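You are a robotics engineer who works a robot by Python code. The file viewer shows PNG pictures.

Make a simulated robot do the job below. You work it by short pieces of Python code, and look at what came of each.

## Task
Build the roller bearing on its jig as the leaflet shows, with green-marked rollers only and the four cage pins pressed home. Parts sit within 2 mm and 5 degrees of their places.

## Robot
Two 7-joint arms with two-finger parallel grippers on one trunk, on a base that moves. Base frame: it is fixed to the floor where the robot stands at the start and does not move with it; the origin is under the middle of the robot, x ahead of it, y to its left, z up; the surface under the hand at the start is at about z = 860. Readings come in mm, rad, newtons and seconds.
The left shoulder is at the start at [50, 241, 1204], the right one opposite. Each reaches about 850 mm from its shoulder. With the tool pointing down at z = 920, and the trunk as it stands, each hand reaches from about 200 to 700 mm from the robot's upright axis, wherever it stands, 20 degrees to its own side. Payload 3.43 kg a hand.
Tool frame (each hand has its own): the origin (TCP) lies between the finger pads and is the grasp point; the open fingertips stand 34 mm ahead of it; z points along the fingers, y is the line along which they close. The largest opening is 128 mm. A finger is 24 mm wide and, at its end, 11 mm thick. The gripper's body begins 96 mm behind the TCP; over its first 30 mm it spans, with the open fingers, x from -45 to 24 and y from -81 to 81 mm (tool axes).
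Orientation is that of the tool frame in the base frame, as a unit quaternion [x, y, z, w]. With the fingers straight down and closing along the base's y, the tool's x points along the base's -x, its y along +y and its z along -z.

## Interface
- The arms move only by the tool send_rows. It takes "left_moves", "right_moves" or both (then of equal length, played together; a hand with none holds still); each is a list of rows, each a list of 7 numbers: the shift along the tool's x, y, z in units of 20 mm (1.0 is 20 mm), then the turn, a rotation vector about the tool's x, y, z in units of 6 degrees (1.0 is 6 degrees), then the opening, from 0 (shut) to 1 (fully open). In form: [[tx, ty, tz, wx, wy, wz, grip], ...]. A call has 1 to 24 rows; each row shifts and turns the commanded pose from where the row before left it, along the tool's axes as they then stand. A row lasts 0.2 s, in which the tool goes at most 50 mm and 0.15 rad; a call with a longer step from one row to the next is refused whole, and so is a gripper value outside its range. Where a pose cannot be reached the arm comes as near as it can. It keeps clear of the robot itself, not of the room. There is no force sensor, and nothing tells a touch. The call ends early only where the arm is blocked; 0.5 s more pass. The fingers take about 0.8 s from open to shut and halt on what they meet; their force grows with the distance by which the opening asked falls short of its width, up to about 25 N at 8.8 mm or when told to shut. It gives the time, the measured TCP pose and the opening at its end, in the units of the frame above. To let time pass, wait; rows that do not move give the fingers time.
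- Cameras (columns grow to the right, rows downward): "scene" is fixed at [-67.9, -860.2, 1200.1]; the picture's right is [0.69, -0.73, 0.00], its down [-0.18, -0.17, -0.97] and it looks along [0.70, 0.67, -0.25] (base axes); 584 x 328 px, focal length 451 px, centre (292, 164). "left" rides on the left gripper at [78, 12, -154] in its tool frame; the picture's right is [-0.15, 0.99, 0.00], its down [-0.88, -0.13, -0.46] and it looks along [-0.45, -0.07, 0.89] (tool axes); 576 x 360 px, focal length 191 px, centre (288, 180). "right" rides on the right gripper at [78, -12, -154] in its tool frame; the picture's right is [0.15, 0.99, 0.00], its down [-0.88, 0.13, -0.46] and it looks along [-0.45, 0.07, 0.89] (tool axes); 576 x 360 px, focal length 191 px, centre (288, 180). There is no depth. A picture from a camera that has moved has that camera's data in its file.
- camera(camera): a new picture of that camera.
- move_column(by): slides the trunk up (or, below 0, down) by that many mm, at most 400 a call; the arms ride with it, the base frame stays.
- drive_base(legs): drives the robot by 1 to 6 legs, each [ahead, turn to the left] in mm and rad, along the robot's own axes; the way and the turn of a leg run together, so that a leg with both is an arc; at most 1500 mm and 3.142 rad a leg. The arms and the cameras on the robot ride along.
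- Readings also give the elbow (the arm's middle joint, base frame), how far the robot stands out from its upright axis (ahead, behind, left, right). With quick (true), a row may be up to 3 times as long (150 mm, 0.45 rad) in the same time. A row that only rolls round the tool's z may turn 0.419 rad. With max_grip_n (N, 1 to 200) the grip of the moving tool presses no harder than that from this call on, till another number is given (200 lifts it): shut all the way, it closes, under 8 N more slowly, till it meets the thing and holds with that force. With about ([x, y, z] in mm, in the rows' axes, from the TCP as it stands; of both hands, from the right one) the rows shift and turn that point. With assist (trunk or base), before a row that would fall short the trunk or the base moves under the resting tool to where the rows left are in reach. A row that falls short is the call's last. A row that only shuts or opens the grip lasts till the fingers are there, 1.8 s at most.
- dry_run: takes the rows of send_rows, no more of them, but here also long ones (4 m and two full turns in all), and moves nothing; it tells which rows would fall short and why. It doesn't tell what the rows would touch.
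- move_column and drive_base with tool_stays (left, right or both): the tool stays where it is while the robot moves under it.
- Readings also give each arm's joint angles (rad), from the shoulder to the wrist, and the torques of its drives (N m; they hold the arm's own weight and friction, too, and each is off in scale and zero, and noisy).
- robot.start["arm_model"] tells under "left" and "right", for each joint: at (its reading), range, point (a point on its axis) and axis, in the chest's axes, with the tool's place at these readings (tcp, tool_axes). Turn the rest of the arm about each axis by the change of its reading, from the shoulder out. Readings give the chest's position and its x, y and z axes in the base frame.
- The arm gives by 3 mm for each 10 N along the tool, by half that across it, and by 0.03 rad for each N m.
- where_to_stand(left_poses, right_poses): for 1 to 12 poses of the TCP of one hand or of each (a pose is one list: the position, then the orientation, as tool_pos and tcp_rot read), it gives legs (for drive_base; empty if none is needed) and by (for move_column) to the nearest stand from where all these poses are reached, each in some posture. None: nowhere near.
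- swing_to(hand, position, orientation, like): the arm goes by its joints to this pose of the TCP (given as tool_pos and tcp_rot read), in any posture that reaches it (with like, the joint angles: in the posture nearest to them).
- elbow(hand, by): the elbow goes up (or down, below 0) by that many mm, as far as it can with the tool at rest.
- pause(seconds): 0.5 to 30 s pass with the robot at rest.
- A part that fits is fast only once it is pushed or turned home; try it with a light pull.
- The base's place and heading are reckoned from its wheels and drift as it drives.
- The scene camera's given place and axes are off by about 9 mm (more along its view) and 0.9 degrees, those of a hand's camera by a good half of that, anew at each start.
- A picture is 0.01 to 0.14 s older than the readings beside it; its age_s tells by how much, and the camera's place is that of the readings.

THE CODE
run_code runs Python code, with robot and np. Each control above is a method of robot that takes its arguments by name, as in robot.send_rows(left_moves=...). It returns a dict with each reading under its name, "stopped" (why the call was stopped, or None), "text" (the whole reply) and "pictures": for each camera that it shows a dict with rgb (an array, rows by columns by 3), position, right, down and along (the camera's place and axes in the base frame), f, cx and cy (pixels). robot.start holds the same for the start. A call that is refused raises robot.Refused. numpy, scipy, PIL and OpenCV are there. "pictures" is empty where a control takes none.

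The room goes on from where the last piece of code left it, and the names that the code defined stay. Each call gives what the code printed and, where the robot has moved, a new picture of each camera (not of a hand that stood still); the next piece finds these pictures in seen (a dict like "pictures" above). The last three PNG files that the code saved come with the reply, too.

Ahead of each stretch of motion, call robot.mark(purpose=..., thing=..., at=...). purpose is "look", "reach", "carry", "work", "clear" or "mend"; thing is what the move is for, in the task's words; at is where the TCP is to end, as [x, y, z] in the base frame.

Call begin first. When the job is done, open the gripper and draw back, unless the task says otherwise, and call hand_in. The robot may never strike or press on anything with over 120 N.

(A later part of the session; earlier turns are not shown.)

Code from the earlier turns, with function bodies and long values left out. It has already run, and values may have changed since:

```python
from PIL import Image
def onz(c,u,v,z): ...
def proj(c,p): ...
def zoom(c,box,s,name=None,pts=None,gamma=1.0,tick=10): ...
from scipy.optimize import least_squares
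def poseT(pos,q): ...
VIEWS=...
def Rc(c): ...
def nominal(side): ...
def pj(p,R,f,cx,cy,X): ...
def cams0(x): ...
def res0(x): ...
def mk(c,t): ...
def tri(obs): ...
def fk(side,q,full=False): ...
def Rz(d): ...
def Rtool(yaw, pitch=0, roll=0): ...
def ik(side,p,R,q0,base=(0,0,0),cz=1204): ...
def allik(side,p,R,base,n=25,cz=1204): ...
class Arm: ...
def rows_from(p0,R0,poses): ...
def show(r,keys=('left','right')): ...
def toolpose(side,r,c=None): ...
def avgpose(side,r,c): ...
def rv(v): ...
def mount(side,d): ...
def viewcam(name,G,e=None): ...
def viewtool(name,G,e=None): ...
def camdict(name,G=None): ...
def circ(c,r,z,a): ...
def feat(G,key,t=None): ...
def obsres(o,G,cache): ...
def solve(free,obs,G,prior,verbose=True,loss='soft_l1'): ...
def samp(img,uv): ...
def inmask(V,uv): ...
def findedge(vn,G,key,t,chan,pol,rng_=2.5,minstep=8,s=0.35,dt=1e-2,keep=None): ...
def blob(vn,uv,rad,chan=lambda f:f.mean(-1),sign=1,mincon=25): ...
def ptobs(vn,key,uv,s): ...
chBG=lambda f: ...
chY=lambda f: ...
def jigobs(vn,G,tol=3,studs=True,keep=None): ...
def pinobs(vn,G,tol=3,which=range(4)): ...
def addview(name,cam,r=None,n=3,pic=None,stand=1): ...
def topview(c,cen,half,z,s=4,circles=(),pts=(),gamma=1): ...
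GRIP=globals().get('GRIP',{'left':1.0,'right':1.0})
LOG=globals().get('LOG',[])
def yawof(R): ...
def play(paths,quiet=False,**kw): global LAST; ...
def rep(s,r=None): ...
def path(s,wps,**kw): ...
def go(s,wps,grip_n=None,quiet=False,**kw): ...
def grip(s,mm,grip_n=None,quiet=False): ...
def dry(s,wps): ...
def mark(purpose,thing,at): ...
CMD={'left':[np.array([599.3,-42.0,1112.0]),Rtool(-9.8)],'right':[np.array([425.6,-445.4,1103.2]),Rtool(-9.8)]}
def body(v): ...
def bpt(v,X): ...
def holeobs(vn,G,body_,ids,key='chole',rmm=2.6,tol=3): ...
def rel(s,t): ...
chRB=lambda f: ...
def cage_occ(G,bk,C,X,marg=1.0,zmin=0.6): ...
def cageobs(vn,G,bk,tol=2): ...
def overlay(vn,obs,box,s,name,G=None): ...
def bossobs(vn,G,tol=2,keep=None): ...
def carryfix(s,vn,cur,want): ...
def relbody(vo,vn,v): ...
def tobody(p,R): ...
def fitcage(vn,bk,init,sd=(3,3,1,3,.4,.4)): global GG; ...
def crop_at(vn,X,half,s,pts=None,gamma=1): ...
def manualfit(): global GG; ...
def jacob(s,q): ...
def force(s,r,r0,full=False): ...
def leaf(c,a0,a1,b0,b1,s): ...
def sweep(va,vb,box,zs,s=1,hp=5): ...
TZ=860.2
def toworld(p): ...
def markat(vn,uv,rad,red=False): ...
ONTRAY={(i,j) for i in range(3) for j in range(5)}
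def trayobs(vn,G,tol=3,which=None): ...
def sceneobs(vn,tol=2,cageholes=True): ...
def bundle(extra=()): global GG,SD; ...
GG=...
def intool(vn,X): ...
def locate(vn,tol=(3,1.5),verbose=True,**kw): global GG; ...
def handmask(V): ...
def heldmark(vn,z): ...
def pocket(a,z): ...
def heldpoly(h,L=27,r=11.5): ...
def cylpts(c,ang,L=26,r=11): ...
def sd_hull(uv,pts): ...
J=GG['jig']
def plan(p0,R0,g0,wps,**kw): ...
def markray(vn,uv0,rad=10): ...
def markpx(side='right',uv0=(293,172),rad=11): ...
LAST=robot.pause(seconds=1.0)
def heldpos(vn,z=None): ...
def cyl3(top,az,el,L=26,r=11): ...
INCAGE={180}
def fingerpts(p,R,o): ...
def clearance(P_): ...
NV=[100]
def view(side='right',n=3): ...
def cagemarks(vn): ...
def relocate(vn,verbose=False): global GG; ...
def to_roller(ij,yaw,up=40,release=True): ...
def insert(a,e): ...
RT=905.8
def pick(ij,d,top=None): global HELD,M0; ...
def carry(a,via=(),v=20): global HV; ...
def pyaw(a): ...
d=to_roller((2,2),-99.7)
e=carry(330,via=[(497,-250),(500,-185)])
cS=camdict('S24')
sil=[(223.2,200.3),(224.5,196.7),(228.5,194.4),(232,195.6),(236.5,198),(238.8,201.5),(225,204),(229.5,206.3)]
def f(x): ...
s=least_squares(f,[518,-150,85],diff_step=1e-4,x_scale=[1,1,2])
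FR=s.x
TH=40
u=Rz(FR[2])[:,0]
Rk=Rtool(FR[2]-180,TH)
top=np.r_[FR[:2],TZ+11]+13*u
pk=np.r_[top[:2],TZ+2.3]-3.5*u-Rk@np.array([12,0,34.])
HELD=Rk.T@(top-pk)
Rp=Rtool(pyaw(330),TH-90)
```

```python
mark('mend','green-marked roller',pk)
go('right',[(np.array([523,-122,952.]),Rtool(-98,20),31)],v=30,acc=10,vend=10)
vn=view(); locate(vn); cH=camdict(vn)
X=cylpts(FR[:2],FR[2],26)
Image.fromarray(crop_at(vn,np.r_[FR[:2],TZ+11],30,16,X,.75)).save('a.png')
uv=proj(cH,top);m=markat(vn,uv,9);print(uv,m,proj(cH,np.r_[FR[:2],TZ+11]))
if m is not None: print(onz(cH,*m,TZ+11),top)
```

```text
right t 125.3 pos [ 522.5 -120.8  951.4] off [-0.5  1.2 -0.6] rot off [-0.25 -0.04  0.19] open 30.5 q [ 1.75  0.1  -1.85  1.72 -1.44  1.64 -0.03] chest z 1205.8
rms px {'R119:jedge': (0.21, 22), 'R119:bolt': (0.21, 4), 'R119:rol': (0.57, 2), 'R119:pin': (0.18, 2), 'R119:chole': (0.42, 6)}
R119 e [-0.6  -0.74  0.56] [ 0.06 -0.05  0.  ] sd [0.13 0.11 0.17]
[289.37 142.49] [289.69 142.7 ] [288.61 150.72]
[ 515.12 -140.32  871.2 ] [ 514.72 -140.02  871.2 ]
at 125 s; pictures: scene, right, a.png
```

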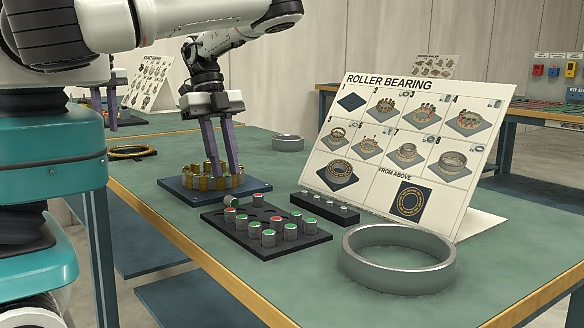

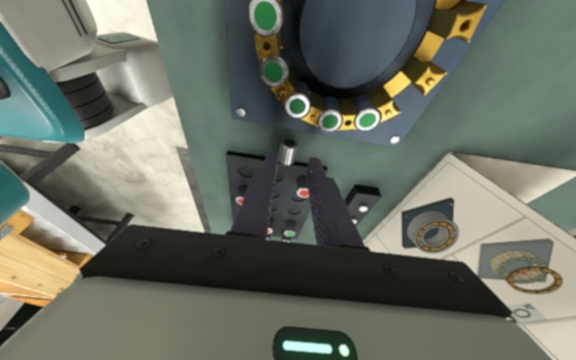

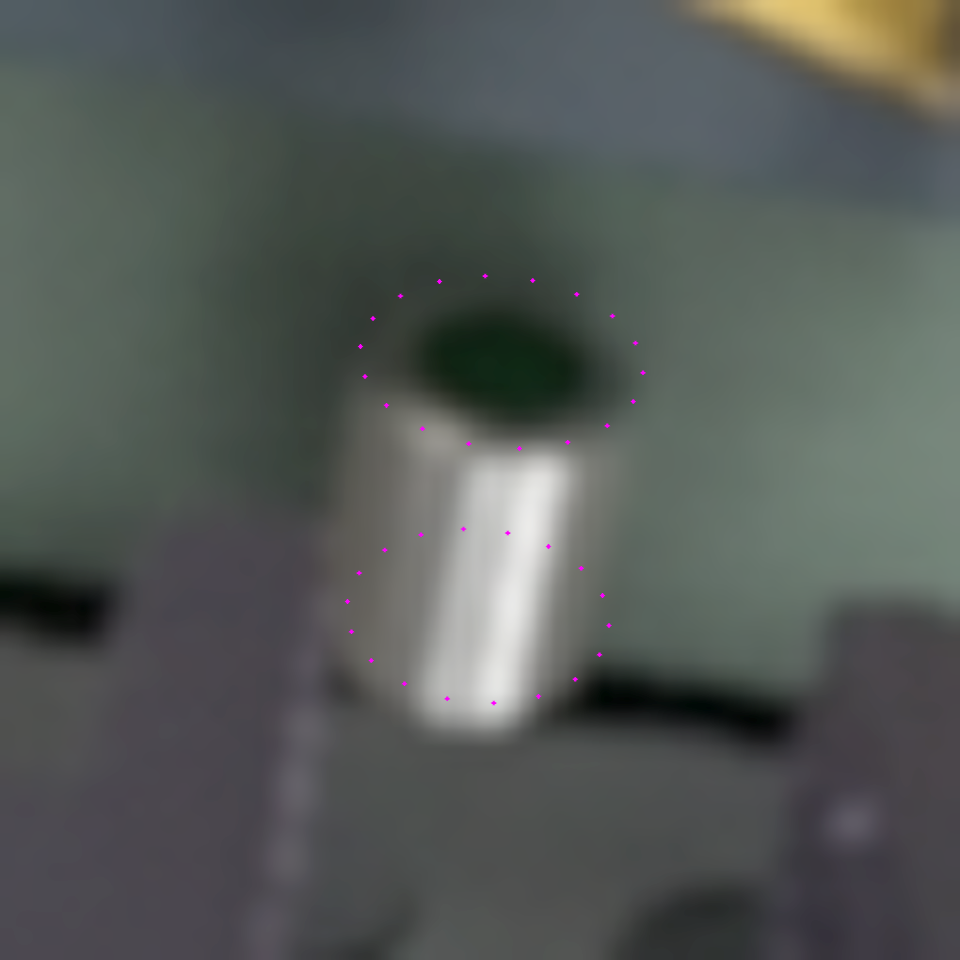

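```python
top=np.array([515.1,-140.3,TZ+11]); u=Rz(81.5)[:,0]; Rk=Rtool(81.5-180,TH)
pk=np.r_[top[:2],TZ+2.5]-3.8*u-Rk@np.array([12,0,34.]); print(clearance(fingerpts(pk,Rk,31)))
go('right',[(pk+[1,6,26],Rk,None),(pk,None,None)],v=18,w=0.1,acc=8,vend=4,blend=10)
grip('right',19)
vn=view(); locate(vn); M0=markat(vn,(294,161),10); print(M0,pj(*viewcam(vn,GG),top),intool(vn,top),viewtool(vn,GG)[0]-pk)
HELD=intool(vn,top)
zoom(VIEWS[vn]['pic'],(250,125,350,205),8,'a.png',gamma=.7);
```

```text
{'post': np.float64(11.7), 'peg': np.float64(14.6), 'jig': np.float64(10.1), 'table': np.float64(2.5)}
right t 127.2 pos [ 514.6 -130.5  897. ] off [-1.81  1.04  0.54] rot off [0.06 0.23 0.13] open 30.5 q [ 1.62 -0.17 -2.05  1.46 -1.46  1.8  -0.01] chest z 1205.8
right t 128.4 pos [ 514.7 -130.5  897. ] off [-1.71  1.04  0.54] rot off [0.06 0.23 0.13] open 21.2 q [ 1.62 -0.17 -2.05  1.46 -1.46  1.8  -0.01] chest z 1205.8
rms px {'R120:jedge': (0.08, 4)}
R120 e [-0.58  0.1   0.34] [0.   0.01 0.  ] sd [0.29 0.5  0.44]
None [295.71 160.4 ] [ 9.8   1.47 25.69] [-1.33  0.35  0.72]
at 128 s; pictures: scene, right, a.png
```

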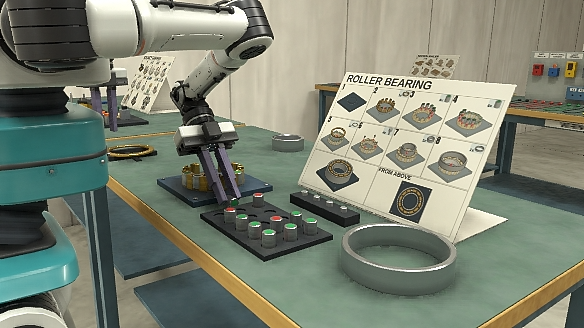

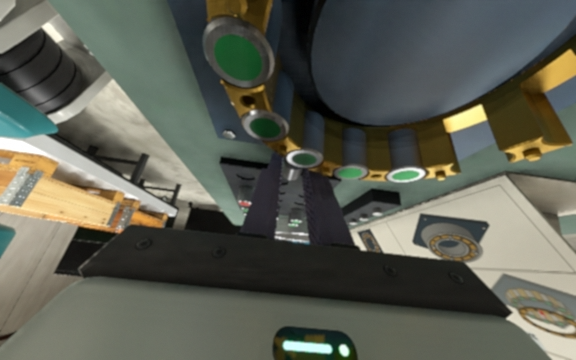

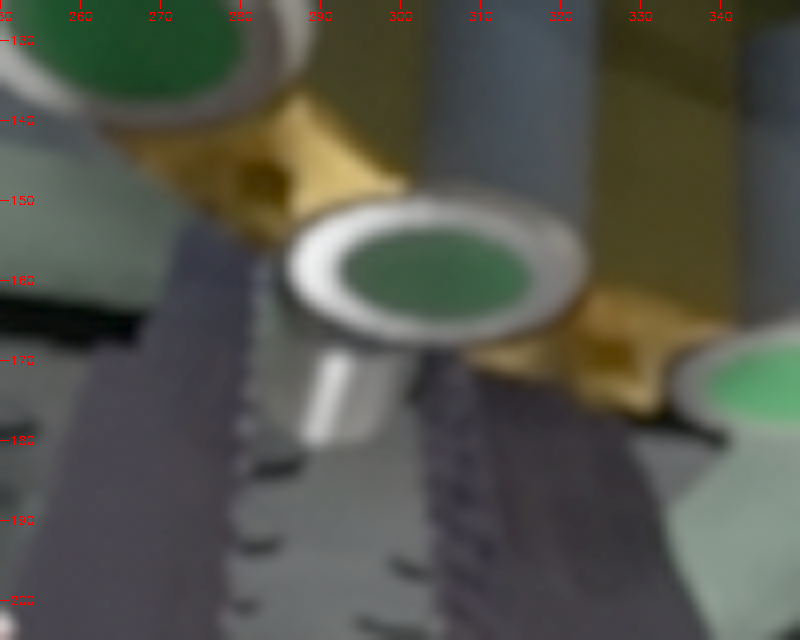

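```python
HELD=np.array([9.7,-0.2,25.6]); axT=np.array([-np.cos(np.radians(TH)),0,np.sin(np.radians(TH))]); hc=HELD+13*axT
p0=CMD['right'][0]
go('right',[(p0+[0,4,14],None,None),(p0+[0,44,58],None,None)],v=20,acc=6,vend=9,blend=8)
M0=markpx(uv0=(294,160.5),rad=10); print(M0,LAST['right_opening'],pj(*mount('right',GG['cam_right']),191.5,288,180,HELD)); assert LAST['right_opening']>21
a=330; Rp=Rtool(pyaw(a),TH-90); c0=CMD['right'][0]+Rk@hc; cE=pocket(a,RT+33-13)
wps=[]
for k,s_ in((.2,.02),(.4,.1),(.6,.3),(.8,.6),(1,.95)):
    R=Rtool(-98.5+(pyaw(a)+98.5)*k,TH-90*k); c=c0+(cE-c0)*s_; c[2]=934; wps.append((c-R@hc,R,None))
wps.append((cE-Rp@hc,Rp,None))
ps=path('right',wps,v=22,w=0.11,acc=8,vend=6,blend=10)
print(c0,[min(clearance(fingerpts(p,R,22)).values()) for p,R,g in ps]); print(dry('right',wps))
play({'right':ps})
vn=HV=view(); VIEWS[vn]['held']=[heldpoly(HELD-[8,0,8],34,19)]; m=markat(vn,M0,10); print(m,LAST['right_opening']); relocate(vn,True)
p,R=viewtool(vn,GG); Xt=p+R@HELD; axw=R@axT; print(Xt-pocket(a,RT),axw)
Xc=np.vstack([circ(Xt,11,Xt[2]-z,np.arange(0,360,20)) for z in(0,26)])
Image.fromarray(crop_at(vn,Xt-[0,0,13],36,13,Xc,.75)).save('a.png')
```

```text
right t 130.0 pos [514.  -85.  952.7] off [-2.41  2.54 -1.76] rot off [0.06 0.23 0.13] open 21.3 q [ 1.7  -0.27 -1.94  1.37 -1.36  1.91 -0.02] chest z 1205.8
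[294.24 159.52] 21.3 [294.01 160.3 ]
[ 512.96 -109.29  928.61] [np.float64(17.3), np.float64(18.8), np.float64(21.2), np.float64(23.1), np.float64(23.0), np.float64(23.3), np.float64(24.1), np.float64(25.3), np.float64(24.2), np.float64(23.2), np.float64(20.1), np.float64(17.0), np.float64(18.2), np.float64(16.8), np.float64(16.5), np.float64(15.5), np.float64(14.4), np.float64(10.3)]
every row is in reach
right t 133.8 pos [596.5 -86.7 949.1] off [-0.8   1.1   1.28] rot off [0.01 0.1  0.15] open 21.3 q [ 1.37  0.76 -1.72  2.12 -2.31  0.61  0.61] chest z 1206.4
[294.27 159.46] 21.3
rms px {'R121:jedge': (0.16, 30), 'R121:bolt': (1.05, 4), 'R121:chole': (0.33, 6)}
R121 e [-1.14 -1.07 -0.16] [-0.02 -0.    0.  ] sd [0.15 0.21 0.24]
[-1.82  0.36 33.96] [-0.  0. -1.]
at 134 s; pictures: scene, right, a.png
```

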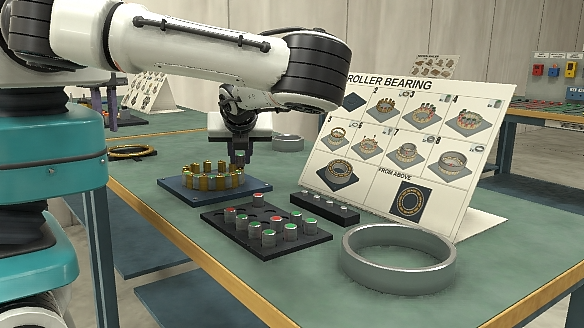

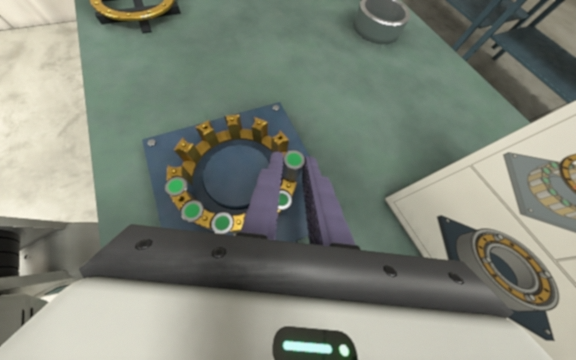

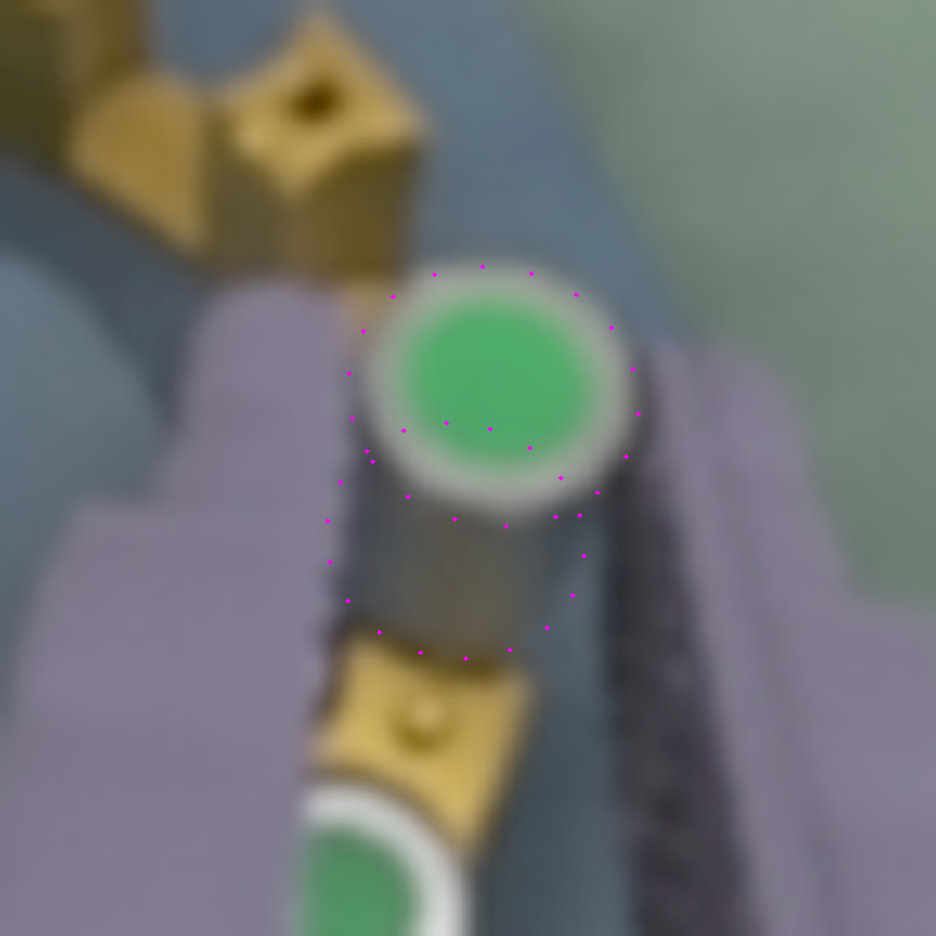

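```python
Xm=onz(camdict(vn),*m,Xt[2]+0.4); HELD=R.T@(Xm-p); e=pocket(a,RT)-Xm; print(HELD,e)
p0=CMD['right'][0]; Rq=CMD['right'][1]; g=GRIP['right']; dz=-e[2]-15.5
play({'right':[(p0+[e[0]*f,e[1]*f,-z],Rq,g) for z,f in zip([1.5,3.5,5.5,7.5,10,13,16,dz],[.6,1,1,1,1,1,1,1])]})
vn=view(); VIEWS[vn]['held']=[heldpoly(HELD-[8,0,8],34,19)]; m=markat(vn,M0,10); relocate(vn,True); p,R=viewtool(vn,GG)
print(m,p+R@HELD-pocket(a,RT),force('right',LAST,VIEWS[HV]['read'])[:3],clearance(fingerpts(p,R,21.6)))
```

```text
[10.48 -0.06 25.91] [  1.24  -0.84 -34.36]
right t 135.9 pos [598.  -88.5 930.2] off [-0.54  0.13  1.23] rot off [-0.04  0.08  0.01] open 21.3 q [ 1.32  0.76 -1.72  2.09 -2.36  0.59  0.61] chest z 1206.3
rms px {'R122:jedge': (0.14, 38), 'R122:bolt': (1.26, 4), 'R122:chole': (0.18, 6)}
R122 e [-1.51 -0.83 -0.03] [-0.02  0.01  0.05] sd [0.13 0.18 0.18]
[294.27 159.46] [ 0.12 -0.47 15.39] [-0.59 -0.86  1.14] {'post': np.float64(0.3), 'peg': np.float64(6.6), 'jig': np.float64(24.2), 'table': np.float64(38.5)}
at 136 s; pictures: scene, right
```

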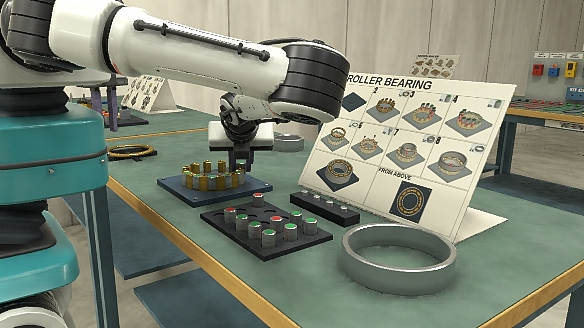

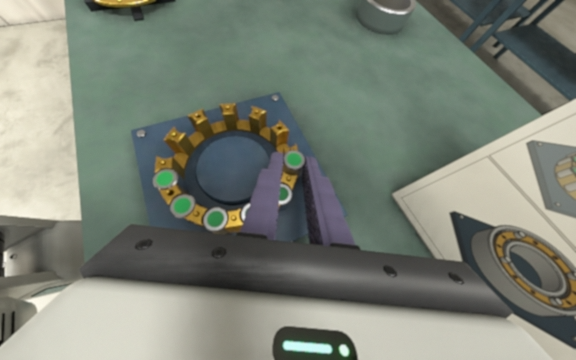

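```python
src=r'''
def jw(X,Y): return (Rz(GG['jig'][2])@[X,Y,0])[:2]+GG['jig'][:2]
def carry(a,via=(),v=20):
    """low through the tray's empty lane and over the gap, rising only at the jig"""
    global HV
    Rp=Rtool(pyaw(a)); ph=pocket(a,RT+31.5)-Rp@HELD; p0,R0=CMD['right']; z=ph[2]+6; zl=888.5+26+HELD[2]
    pts=[np.r_[p0[:2],zl]]+[np.r_[jw(*q),zl] for q in list(via)+[(-40,-252),(-40,-170),(-46,-116)]]+[np.r_[jw(-50,-88),z]]
    d=(pts[-1]-ph)*[1,1,0]; d/=np.linalg.norm(d); pts.append(ph+d*10+[0,0,6])
    s=np.r_[0,np.cumsum(np.linalg.norm(np.diff(pts,axis=0),axis=1))]; y0=yawof(R0); y1=pyaw(a); s0=s[-4]
    wps=[(p,Rtool(y0+(y1-y0)*np.clip((k-s0)/(s[-1]-s0),0,1)),None) for p,k in zip(pts,s)]+[(ph,Rp,None)]
    ps=path('right',wps,v=v,w=0.12,acc=5,vend=6,blend=16)
    dense=[(p*(1-t)+q*t,R) for (p,R,_),(q,_,_) in zip(ps[:-1],ps[1:]) for t in(0,.33,.66)]
    cl=min(min(clearance(np.vstack([fingerpts(p,R,22)[::7],heldpoly(HELD)@R.T+p])).values()) for p,R in dense[2:-4])
    others=np.array([GG['r%d%d'%ij] for ij in ONTRAY]); cr=99
    for p,R in dense:
        Q=np.vstack([fingerpts(p,R,22),heldpoly(HELD)@R.T+p]); Q=Q[Q[:,2]<898]
        if len(Q): cr=min(cr,np.linalg.norm(Q[:,None,:2]-others,axis=2).min()-11)
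    print('rows',len(ps),'clear of cage',cl,'of rollers',round(cr,1)); assert cl>3 and cr>5
    mark('carry','green-marked roller',ph-[0,0,30])
    play({'right':ps},quiet=True)
    vn=HV=view(); VIEWS[vn]['held']=[heldpoly(HELD)]; m=markat(vn,(293,173),11)
    assert LAST['right_opening']>21 and m is not None and np.abs(m-M0).max()<1.0,('slip',m,M0,LAST['right_opening'])
    relocate(vn); h,X=heldpos(vn); e=pocket(a,RT)-X
    print('over pocket',a,'mark moved',m-M0,'to go',e,'cage',GG['cageJ'][[0,1,3]],'q',np.array(LAST['right_joint angles']),cagemarks(vn)); return e
'''
open('lib7.py','w').write(src); exec(src)
mark('clear','green-marked roller',CMD['right'][0]+[0,0,30]); grip('right',27); INCAGE.add(330)
vn=view(); locate(vn,verbose=False); print(cagemarks(vn))
d=to_roller((0,2),-99.7,up=32,release=False); print(cagemarks('R%d'%NV[0]))
addview('S25','scene');zoom(VIEWS['S25']['pic'],(170,150,290,230),12,'b.png');
```

```text
right t 136.4 pos [597.9 -86.  931.2] off [-0.64  2.63  2.23] rot off [0.01 0.1  0.15] open 27.6 q [ 1.32  0.76 -1.72  2.09 -2.35  0.59  0.61] chest z 1206.4
{180: [-0.2, 1.0], 210: [-0.1, 0.5], 240: [0.0, 0.6], 330: [0.7, 0.5]}
roller (0, 2) in tool [ 0.29  0.98 42.74] seen [ 0.29  1.01 42.74] open 31.4
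{}
at 139 s; pictures: scene, right, b.png
```

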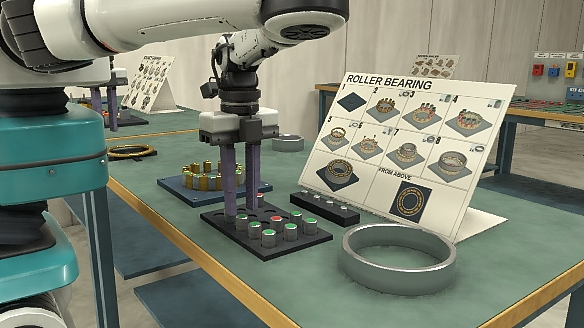

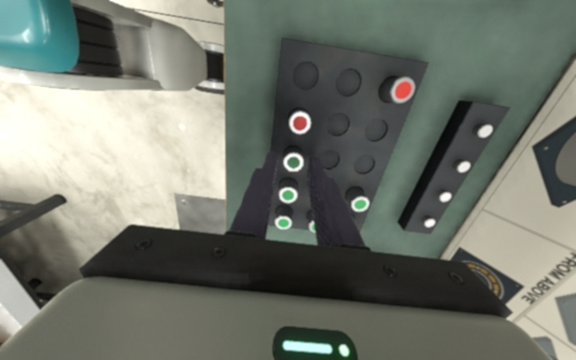

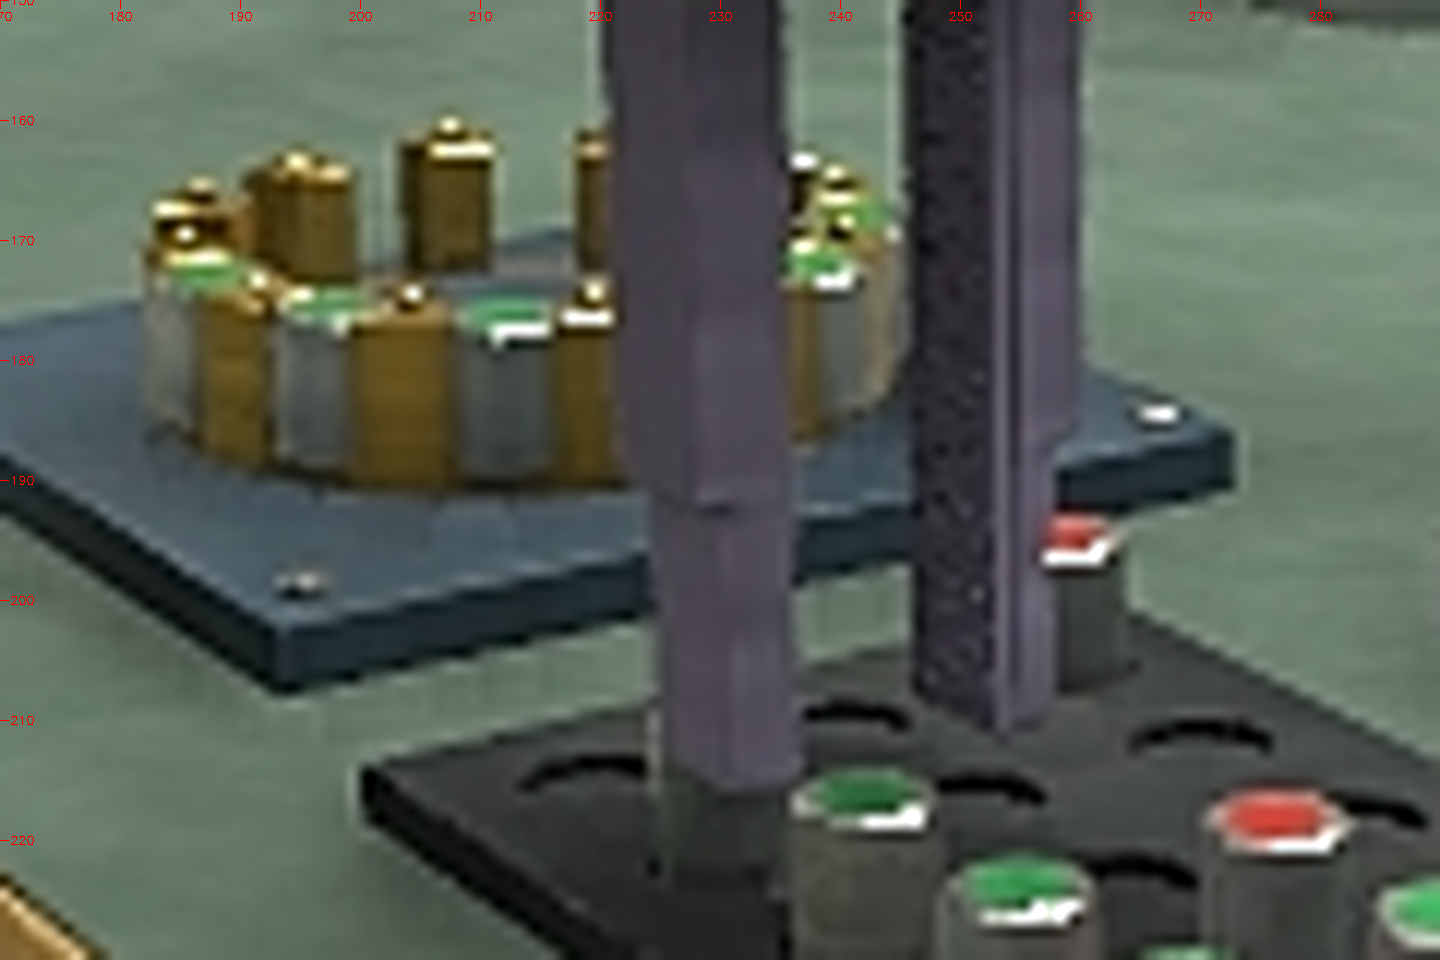

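```python
pick((0,2),d); e=carry(0,via=[(-52,-268)])
```

```text
held [-0.18 -0.26 15.01] [292.53 173.97] open 21.6
rows 23 clear of cage 3.8 of rollers 9.6
over pocket 0 mark moved [0.   0.01] to go [  0.62  -0.57 -30.67] cage [564.74 -26.78   5.13] q [ 1.67 -0.   -1.77  1.29 -1.42  1.41 -0.3 ] {180: [-0.4, -0.5], 210: [-0.2, -0.7], 240: [-0.2, -0.8], 270: [-0.1, -0.7]}
at 146 s; pictures: scene, right
```

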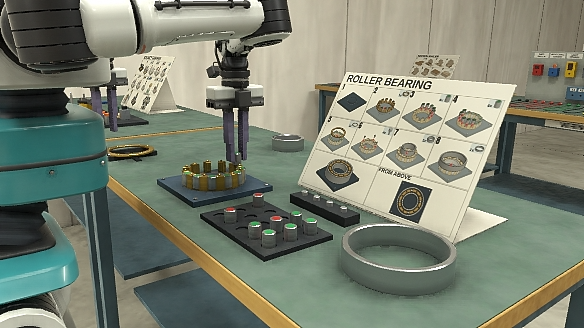

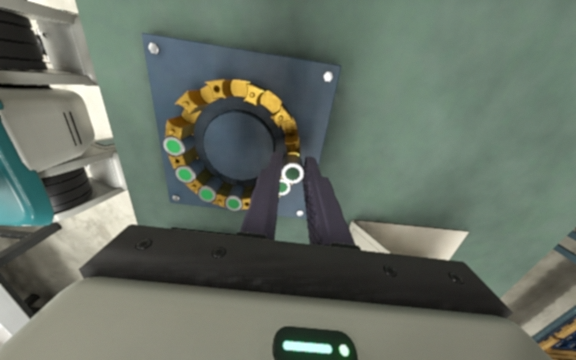

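```python
insert(0,e)
d=to_roller((0,1),-99.7); pick((0,1),d); e=carry(30,via=[(-82,-280),(-56,-266)])
```

```text
in pocket 0 mark moved [ 0.47 -1.77] off [-0.19  0.44  3.18] force [-0.49 -1.65  1.36]
Traceback (most recent call last):
  File "code74", line 2, in <module>
    insert(0,e)
    ~~~~~~^^^^^
AssertionError
at 148 s; pictures: scene, right
```

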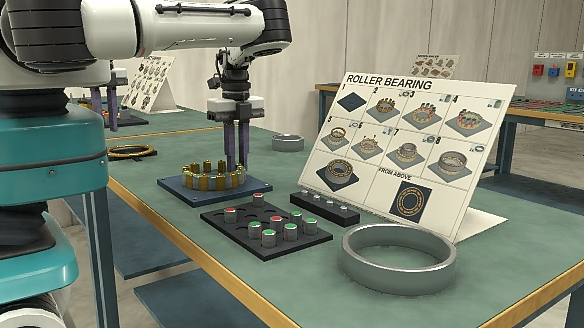

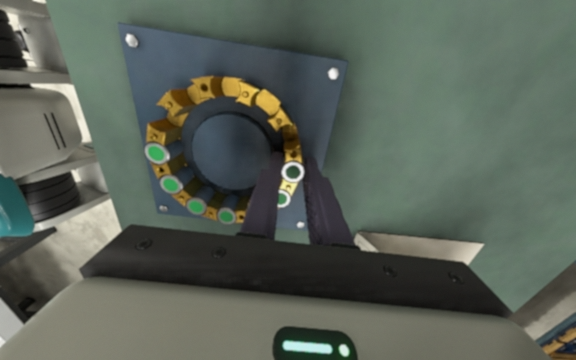

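```python
rep('right'); vn='R%d'%NV[0]; print(viewtool(vn,GG)[0]-CMD['right'][0],viewtool(HV,GG)[0]-LOG[-2][1],GG['cageJ'],cagemarks(vn))
INCAGE.add(0)
mark('clear','green-marked roller',CMD['right'][0]+[0,0,40]); grip('right',27)
vn=view(); relocate(vn); print(cagemarks(vn),GG['cageJ'])
d=to_roller((0,1),-99.7,release=False); pick((0,1),d); e=carry(30,via=[(-82,-280),(-56,-266)])
```

```text
right t 148.4 pos [626.7 -37.7 923.4] off [-2.32  0.69  0.76] rot off [ 0.15 -0.18  0.32] open 21.6 q [ 1.63 -0.   -1.8   1.29 -1.45  1.37 -0.3 ] chest z 1204.3
[-1.51 -0.55  1.34] [-0.93  0.73 -0.83] [564.86 -26.74 876.11   5.23  -0.    -0.  ] {180: [-0.7, -0.3], 210: [-0.5, -0.8], 240: [-0.5, -0.9], 270: [-0.4, -0.8]}
right t 149.2 pos [626.6 -37.6 923.3] off [-2.42  0.79  0.66] rot off [ 0.15 -0.18  0.32] open 26.7 q [ 1.63 -0.   -1.8   1.29 -1.45  1.37 -0.3 ] chest z 1204.4
{0: [-0.3, -0.6], 180: [-0.7, -0.3], 210: [-0.6, -0.8], 240: [-0.6, -0.9], 270: [-0.5, -0.8]} [564.87 -26.66 876.11   5.28  -0.    -0.  ]
roller (0, 1) in tool [ 1.03  2.04 42.71] seen [ 1.23  2.   42.71] open 30.9
held [-0.69 -0.2  14.9 ] [292.52 174.51] open 21.6
rows 25 clear of cage 4.5 of rollers 7.7
Traceback (most recent call last):
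  File "code75", line 6, in <module>
    d=to_roller((0,1),-99.7,release=False); pick((0,1),d); e=carry(30,via=[(-82,-280),(-56,-266)])
                                                             ~~~~~^^^^^^^^^^^^^^^^^^^^^^^^^^^^^^^^
AssertionError: ('slip', None, array([292.52, 174.51]), 19.6)
at 160 s; pictures: scene, right
```

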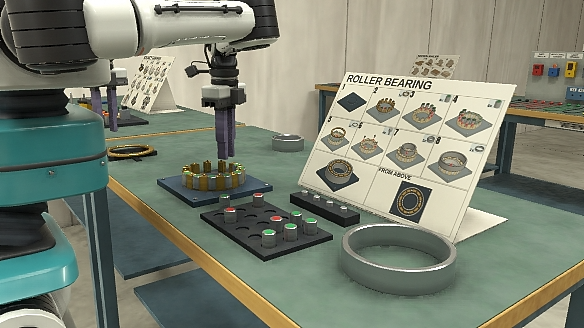

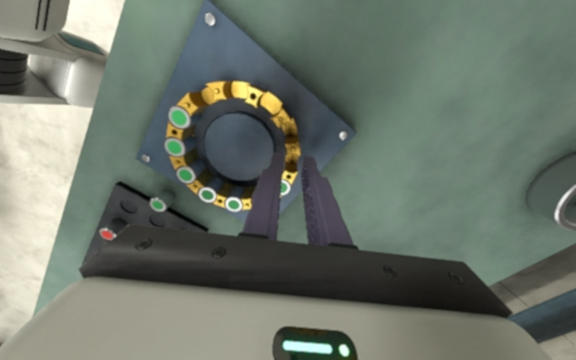

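```python
src=r'''
def repick(guess):
    vn=HV; locate(vn,verbose=False); m=markat(vn,guess,9); FP=onz(camdict(vn),*m,TZ+26); print('stands at',FP,Rz(J[2]).T@(FP-np.r_[J[:2],0]),cagemarks(vn))
    addview('Sx','scene'); ms=markat('Sx',pj(*viewcam('Sx',GG),FP),5); print('scene check',ms-pj(*viewcam('Sx',GG),FP)); assert np.abs(ms-pj(*viewcam('Sx',GG),FP)).max()<1
    return FP
def regrip(FP,yaw=-85):
    Rv=Rtool(yaw); pr=FP+[0,0,42]; p0=CMD['right'][0]; dd=(p0-pr)*[1,1,0]; dd/=np.linalg.norm(dd)
    mark('mend','green-marked roller',pr-[0,0,27])
    go('right',[(pr+dd*10+[0,0,27],Rv,31),(pr,Rv,None)],v=30,acc=10,vend=6,blend=14,quiet=True)
    vn=view(); locate(vn,verbose=False); d=intool(vn,FP); h=heldmark(vn,d[2]); print(d,h)
    p,R=viewtool(vn,GG); q_=(fingerpts(p+R@[h[0],h[1],h[2]-15.2],R,31)-np.r_[J[:2],0])@Rz(J[2]); q_=q_[q_[:,2]<875]; print(q_[:,1].min(),q_[:,1].max())
    assert q_[:,1].min()>-156 and q_[:,1].max()<-102
    pick((9,9),h,top=FP)
def carry_short(a,v=22):
    global HV
    Rp=Rtool(pyaw(a)); ph=pocket(a,RT+31.5)-Rp@HELD; p0,R0=CMD['right']; z=ph[2]+6
    up=np.r_[jw(-46,-104),z]; d=(up-ph)*[1,1,0]; d/=np.linalg.norm(d)
    mark('carry','green-marked roller',ph-[0,0,30])
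    go('right',[(p0+[0,0,24],None,None),(up,None,None),(ph+d*10+[0,0,6],Rp,None),(ph,Rp,None)],v=v,w=0.12,acc=6,vend=6,blend=12,quiet=True)
    vn=HV=view(); VIEWS[vn]['held']=[heldpoly(HELD)]; m=markat(vn,(293,173),11)
    assert LAST['right_opening']>21 and m is not None and np.abs(m-M0).max()<1.0,('slip',m,M0,LAST['right_opening'])
    relocate(vn); h,X=heldpos(vn); e=pocket(a,RT)-X
    print('over pocket',a,'mark moved',m-M0,'to go',e,'cage',GG['cageJ'][[0,1,3]],cagemarks(vn)); return e
def insert(a,e):
    assert np.abs(e[:2]).max()<4
    p0=CMD['right'][0]; R=CMD['right'][1]; g=GRIP['right']; dz=-e[2]-max(0.6,886.9-(RT+HELD[2]-34))
    zs=[1.0,2.2,4.2,6.7,9.7,14,20,dz-3,dz]; fr=[.6,1,1,1,1,1,1,1,1]
    play({'right':[(p0+[e[0]*f,e[1]*f,-z],R,g) for z,f in zip(zs,fr)]},quiet=True)
    vn=view(); VIEWS[vn]['held']=[heldpoly(HELD)]; m=markat(vn,(293,173),11); relocate(vn); h,X=heldpos(vn)
    F=force('right',LAST,VIEWS[HV]['read'])
    print('in pocket',a,'mark moved',m-M0,'off',X-pocket(a,RT),'force',F[:3])
    assert np.abs(m-M0).max()<2.2 and (X-pocket(a,RT))[2]<4 and np.abs((X-pocket(a,RT))[:2]).max()<1.5
    INCAGE.add(a)
'''
open('lib8.py','w').write(src); exec(src)
FP=repick((157,205)); regrip(FP); e=carry_short(30)
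```

```text
stands at [ 495.14 -155.22  886.2 ] [ -46.91 -137.95  886.2 ] {180: [-0.6, -0.4], 210: [-0.4, -0.7], 240: [-0.6, -0.8], 270: [-0.2, -0.9], 300: [0.1, -1.9]}
scene check [-0.04 -1.58]
Traceback (most recent call last):
  File "code76", line 37, in <module>
    FP=repick((157,205)); regrip(FP); e=carry_short(30)
AssertionError
at 160 s; pictures: none, as the robot has not moved
```

```python
m=markat(HV,(157,205),9); ms=markat('Sx',(224.5,196),5); print(m,ms); print(tri([(camdict(HV),m),(camdict('Sx'),ms)]))
zoom(VIEWS['Sx']['pic'],(200,180,270,225),16,'a.png',tick=5); zoom(VIEWS[HV]['pic'],(110,170,210,240),11,'b.png',gamma=.7);
```

```text
[157.61 205.17] [224.53 194.95]
(array([ 496.41, -153.  ,  888.66]), [array([0.2, 0.2]), array([-0.2,  0. ])])
at 160 s; pictures: a.png, b.png
```

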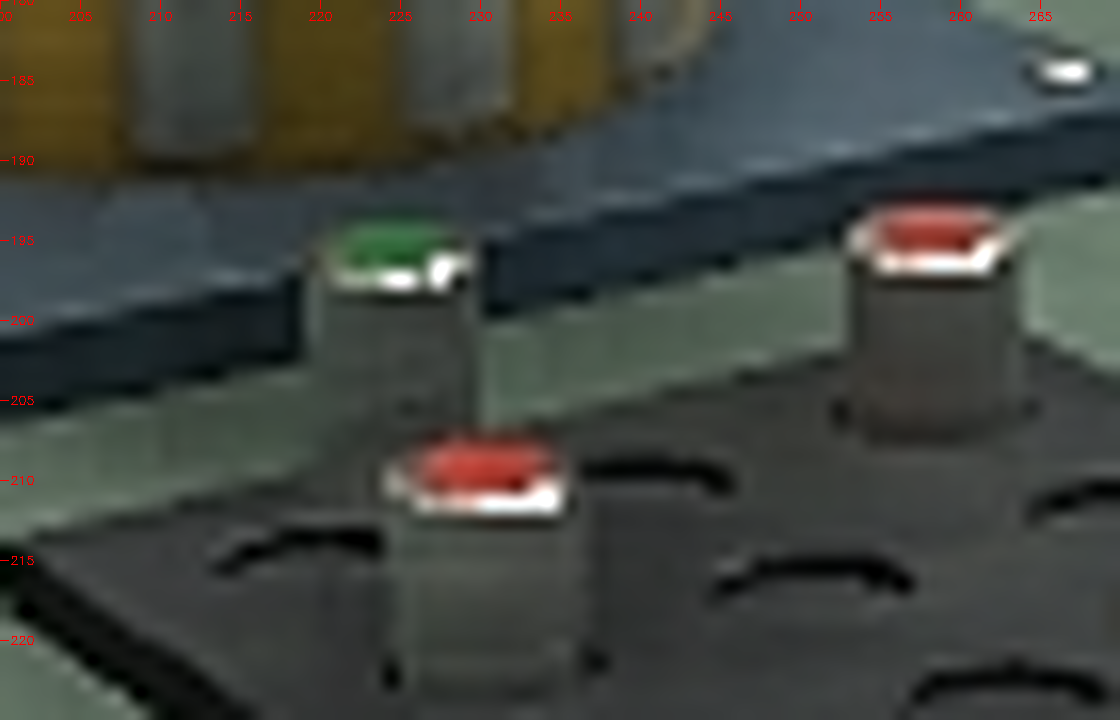

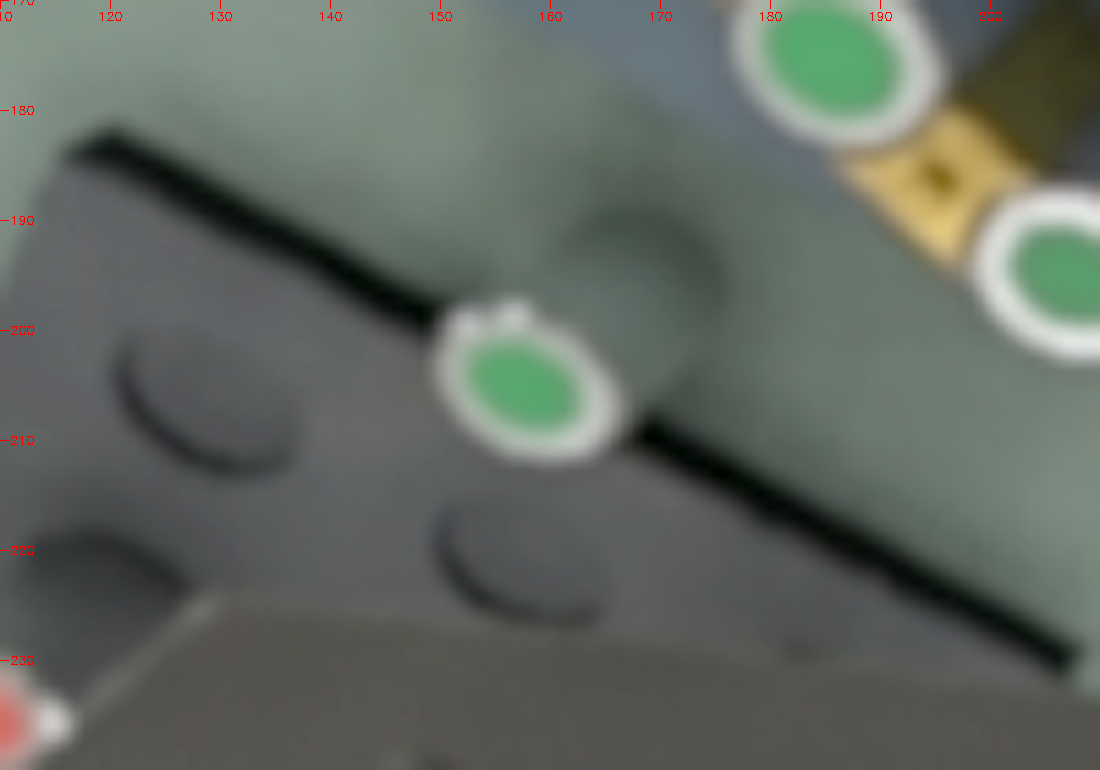

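```python
RT=907.0; RL=27.8
print(cagemarks(HV))
FP=onz(camdict(HV),*m,TZ+28.1); print(FP)
regrip(FP); e=carry_short(30)
```

```text
{180: [-0.1, 0.1], 210: [0.0, 0.0], 240: [-0.2, 0.0], 270: [-0.0, 0.1], 300: [0.1, -1.0]}
[ 496.   -153.08  888.3 ]
[ 0.38  1.15 41.49] [ 0.24  0.91 41.49]
-154.51699116021416 -117.19655089180611
held [-0.15 -0.11 16.36] [292.68 173.35] open 21.6
over pocket 30 mark moved [ 0.09 -0.18] to go [  0.63  -1.66 -32.69] cage [564.63 -26.9    5.24] {180: [0.1, 0.2], 210: [0.2, 0.0], 240: [0.0, 0.2], 270: [0.2, 0.2], 300: [0.3, -0.8]}
at 167 s; pictures: scene, right
```

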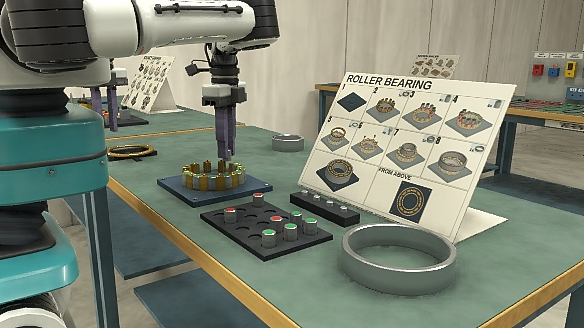

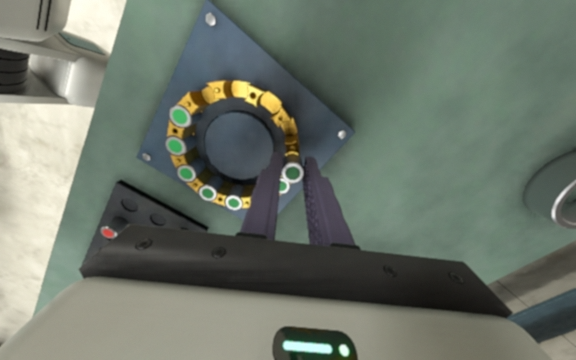

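```python
insert(30,e)
d=to_roller((2,1),-9.7); pick((2,1),d); e=carry(60,via=[(0,-282),(-22,-266)],v=24)
```

```text
in pocket 30 mark moved [ 0.1  -0.22] off [-0.75  0.15  0.57] force [2.17 1.72 0.56]
roller (2, 1) in tool [ 2.64  0.57 41.36] seen [ 2.48  0.31 41.36] open 30.7
held [-1.53  0.04 15.61] [292.61 175.  ] open 21.5
rows 22 clear of cage 6.1 of rollers 8.7
over pocket 60 mark moved [-0.15 -0.52] to go [  1.97  -0.21 -30.79] cage [564.59 -26.96   5.05] q [ 1.63 -0.14 -1.7   1.24 -1.47  1.47 -1.25] {180: [-0.0, 0.1], 210: [0.1, 0.0], 240: [0.1, 0.2], 270: [0.4, 0.3], 300: [0.2, -0.5], 330: [-0.2, 0.0]}
at 180 s; pictures: scene, right
```

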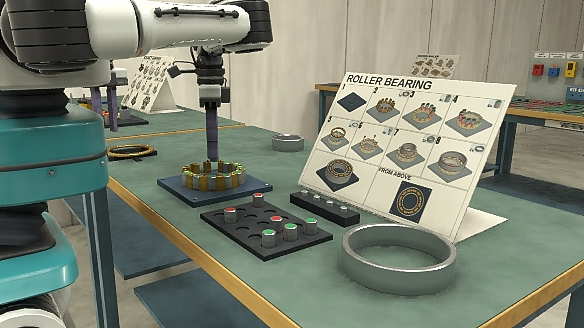

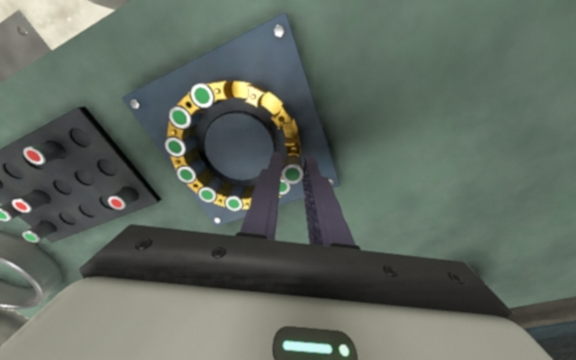

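```python
insert(60,e)
d=to_roller((2,0),-9.7); pick((2,0),d); e=carry(90,via=[(2,-284),(-22,-266)],v=26)
```

```text
in pocket 60 mark moved [-0.07 -0.54] off [-0.24  1.59  2.18] force [-2.56 -1.36  0.73]
Traceback (most recent call last):
  File "code80", line 2, in <module>
    insert(60,e)
    ~~~~~~^^^^^^
AssertionError
at 182 s; pictures: scene, right
```

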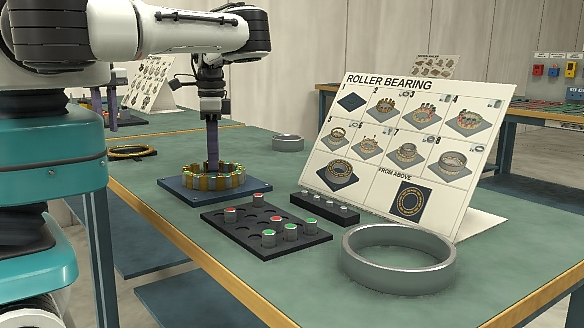

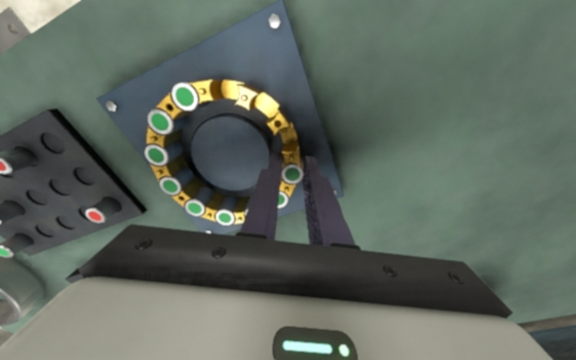

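```python
INCAGE.add(60); print(GG['cageJ'])
mark('clear','green-marked roller',CMD['right'][0]+[0,0,40]); grip('right',27)
vn=view(); relocate(vn,True); cm=cagemarks(vn); print(cm,GG['cageJ']); assert np.abs(cm[60]).max()<1.8
d=to_roller((2,0),-9.7,release=False); pick((2,0),d); e=carry(90,via=[(2,-284),(-22,-266)],v=26)
```

```text
[564.64 -26.93 876.11   4.94  -0.    -0.  ]
right t 182.8 pos [605.5  24.8 922.5] off [-0.84  1.85 -1.43] rot off [-0.15 -0.07  0.3 ] open 26.6 q [ 1.58 -0.16 -1.73  1.22 -1.5   1.42 -1.26] chest z 1202.8
rms px {'R140:jedge': (0.19, 35), 'R140:bolt': (0.8, 4), 'R140:chole': (0.12, 6)}
R140 e [-0.59 -0.87  0.22] [-0.02  0.03  0.02] sd [0.09 0.11 0.16]
{60: [0.1, 1.3], 180: [-0.1, 0.0], 210: [0.2, -0.1], 240: [0.3, 0.2], 270: [0.6, 0.3], 300: [0.2, -0.4], 330: [-0.3, 0.2]} [564.64 -26.95 876.11   4.92  -0.    -0.  ]
roller (2, 0) in tool [-0.26 -1.29 39.9 ] seen [-0.21 -1.24 39.9 ] open 30.5
held [ 0.38 -0.03 17.02] [292.84 172.58] open 21.5
rows 23 clear of cage 5.5 of rollers 10.6
over pocket 90 mark moved [0.03 0.33] to go [  1.11  -0.84 -30.85] cage [564.79 -27.12   5.03] q [ 1.63 -0.15 -1.68  1.34 -1.49  1.47 -1.66] {0: [-0.4, 0.4], 180: [-0.2, 0.1], 210: [0.1, -0.1], 240: [0.1, 0.2], 270: [0.2, 0.3], 300: [0.1, -0.5], 330: [-0.2, 0.2]}
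at 193 s; pictures: scene, right
```

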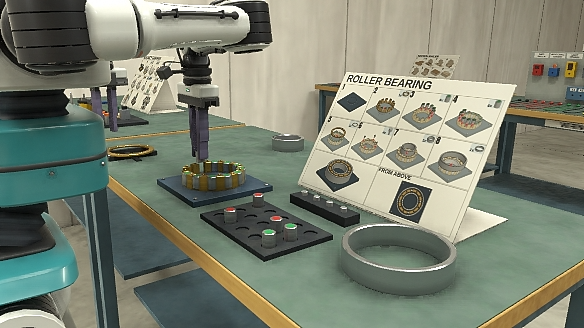

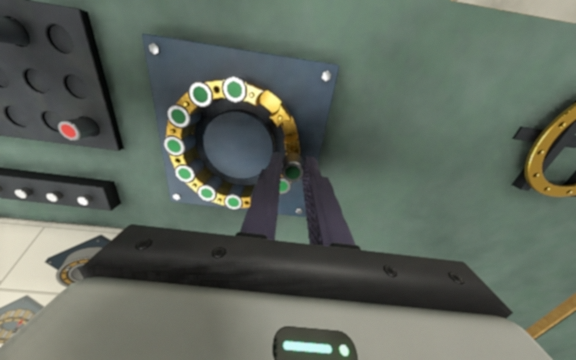

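```python
def insert(a,e):
    assert np.abs(e[:2]).max()<4
    p0=CMD['right'][0]; R=CMD['right'][1]; g=GRIP['right']; dz=-e[2]-max(0.6,886.9-(RT+HELD[2]-34))
    zs=[1.0,2.2,4.2,6.7,9.7,14,20,dz-3,dz]; fr=[.6,1,1,1,1,1,1,1,1]
    play({'right':[(p0+[e[0]*f,e[1]*f,-z],R,g) for z,f in zip(zs,fr)]},quiet=True)
    vn=view(); VIEWS[vn]['held']=[heldpoly(HELD)]; m=markat(vn,(293,173),11); relocate(vn); h,X=heldpos(vn)
    F=force('right',LAST,VIEWS[HV]['read']); off=X-pocket(a,RT)
    print('in pocket',a,'mark moved',m-M0,'off',off,'force',F[:3])
    assert np.abs(m-M0).max()<2.2 and off[2]<4 and np.abs(off[:2]).max()<2
    INCAGE.add(a)
insert(90,e)
d=to_roller((0,0),-9.7); pick((0,0),d); e=carry(120,via=[(-82,-284),(-58,-266)],v=26)
```

```text
in pocket 90 mark moved [0.01 0.26] off [0.31 0.05 1.33] force [-1.61  0.84  0.83]
roller (0, 0) in tool [-1.76 -2.15 41.36] seen [-1.63 -2.01 41.36] open 30.4
held [ 1.52 -0.15 16.61] [292.9  171.67] open 21.6
rows 22 clear of cage 5.0 of rollers 10.4
over pocket 120 mark moved [0.32 0.39] to go [  1.34  -1.42 -30.83] cage [564.92 -27.12   5.08] q [ 1.62 -0.11 -1.66  1.49 -1.51  1.47 -2.07] {0: [-0.4, 0.1], 30: [-0.9, -0.1], 180: [0.1, -0.3], 210: [0.3, -0.4], 240: [0.0, -0.1], 270: [0.1, 0.1], 300: [-0.0, -0.6], 330: [-0.2, -0.1]}
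at 208 s; pictures: scene, right
```

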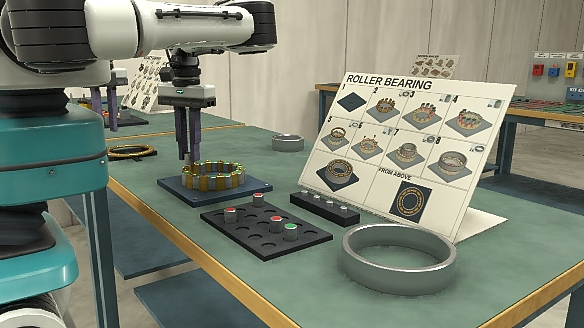

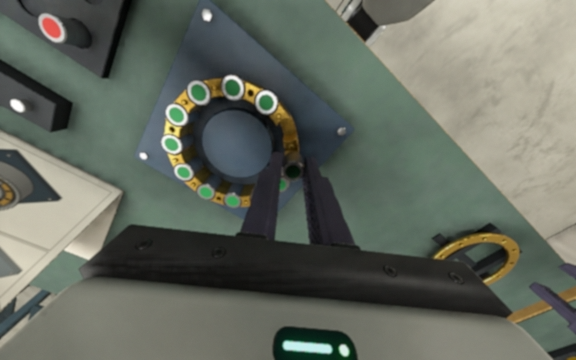

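```python
insert(120,e)
d=to_roller((1,0),-9.7); pick((1,0),d); e=carry(150,via=[(-12,-354),(6,-330),(4,-286),(-22,-266)],v=30)
```

```text
in pocket 120 mark moved [ 0.07 -0.12] off [-1.06 -0.16  1.37] force [ 0.07 -0.23  0.02]
roller (1, 0) in tool [-1.54 -1.41 41.3 ] seen [-1.34 -1.33 41.3 ] open 30.8
held [ 1.23 -0.08 15.05] [292.95 172.65] open 21.5
rows 23 clear of cage 5.1 of rollers 8.6
over pocket 150 mark moved [-0.2  -0.13] to go [  0.17  -2.17 -30.48] cage [564.65 -27.13   5.09] q [ 1.54 -0.04 -1.63  1.64 -1.61  1.52 -2.5 ] {0: [-0.1, -0.2], 30: [-0.6, -0.2], 60: [0.7, 0.7], 180: [0.1, -0.1], 210: [0.2, -0.3], 240: [0.3, -0.2], 270: [0.3, -0.0], 300: [0.2, -0.8], 330: [-0.1, -0.4]}
at 223 s; pictures: scene, right
```

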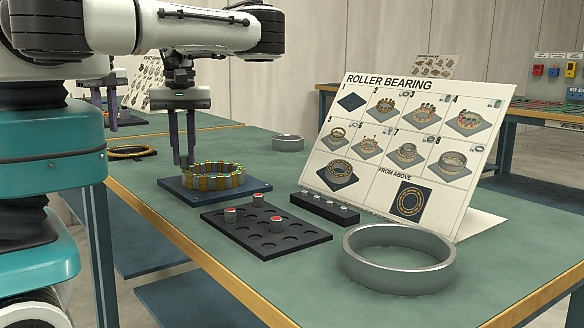

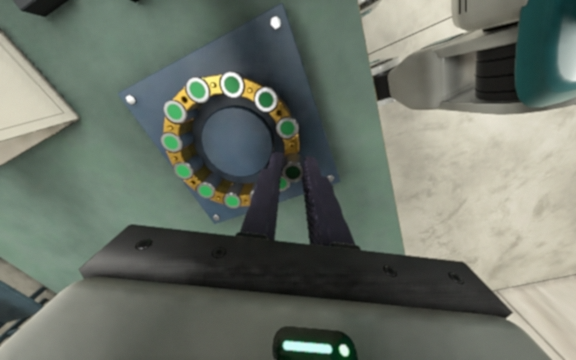

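```python
insert(150,e)
p0=CMD['right'][0]; mark('clear','green-marked roller',p0+[0,0,45]); grip('right',27,quiet=True)
pp=np.r_[GG['pin3'],GG['pinz'][0]+34+22]
mark('reach','cage pin',pp)
go('right',[(p0+[0,0,45],None,None),(pp+[-8,12,20],Rtool(-9.7),22),(pp,None,None)],v=40,acc=11,vend=7,blend=16)
vn=PV=view(); relocate(vn,True); print(cagemarks(vn)); addview('S26','scene')
zoom(VIEWS[vn]['pic'],(130,110,520,230),4,'a.png',tick=20); zoom(VIEWS['S26']['pic'],(170,150,370,235),8,'b.png');
```

```text
in pocket 150 mark moved [-0.   -0.18] off [ 0.43 -0.61  2.24] force [-1.5   0.58  0.45]
right t 229.6 pos [ 631.  -250.2  944.7] off [-1.44  1.28  0.33] rot off [-0.02 -0.23  0.18] open 21.4 q [ 1.54  0.57 -1.6   1.55 -1.6   1.51 -2.17] chest z 1207.2
rms px {'R153:jedge': (0.17, 51), 'R153:bolt': (0.63, 4), 'R153:rol': (0.11, 2), 'R153:pin': (0.1, 8), 'R153:chole': (0.24, 4)}
R153 e [ 0.47 -0.12  0.07] [-0.01 -0.02  0.  ] sd [0.11 0.11 0.18]
{0: [-0.4, -0.3], 30: [-0.8, -0.4], 240: [0.3, 0.0], 270: [0.3, 0.2], 300: [0.0, -0.6], 330: [-0.1, -0.3]}
at 230 s; pictures: scene, right, a.png, b.png
```

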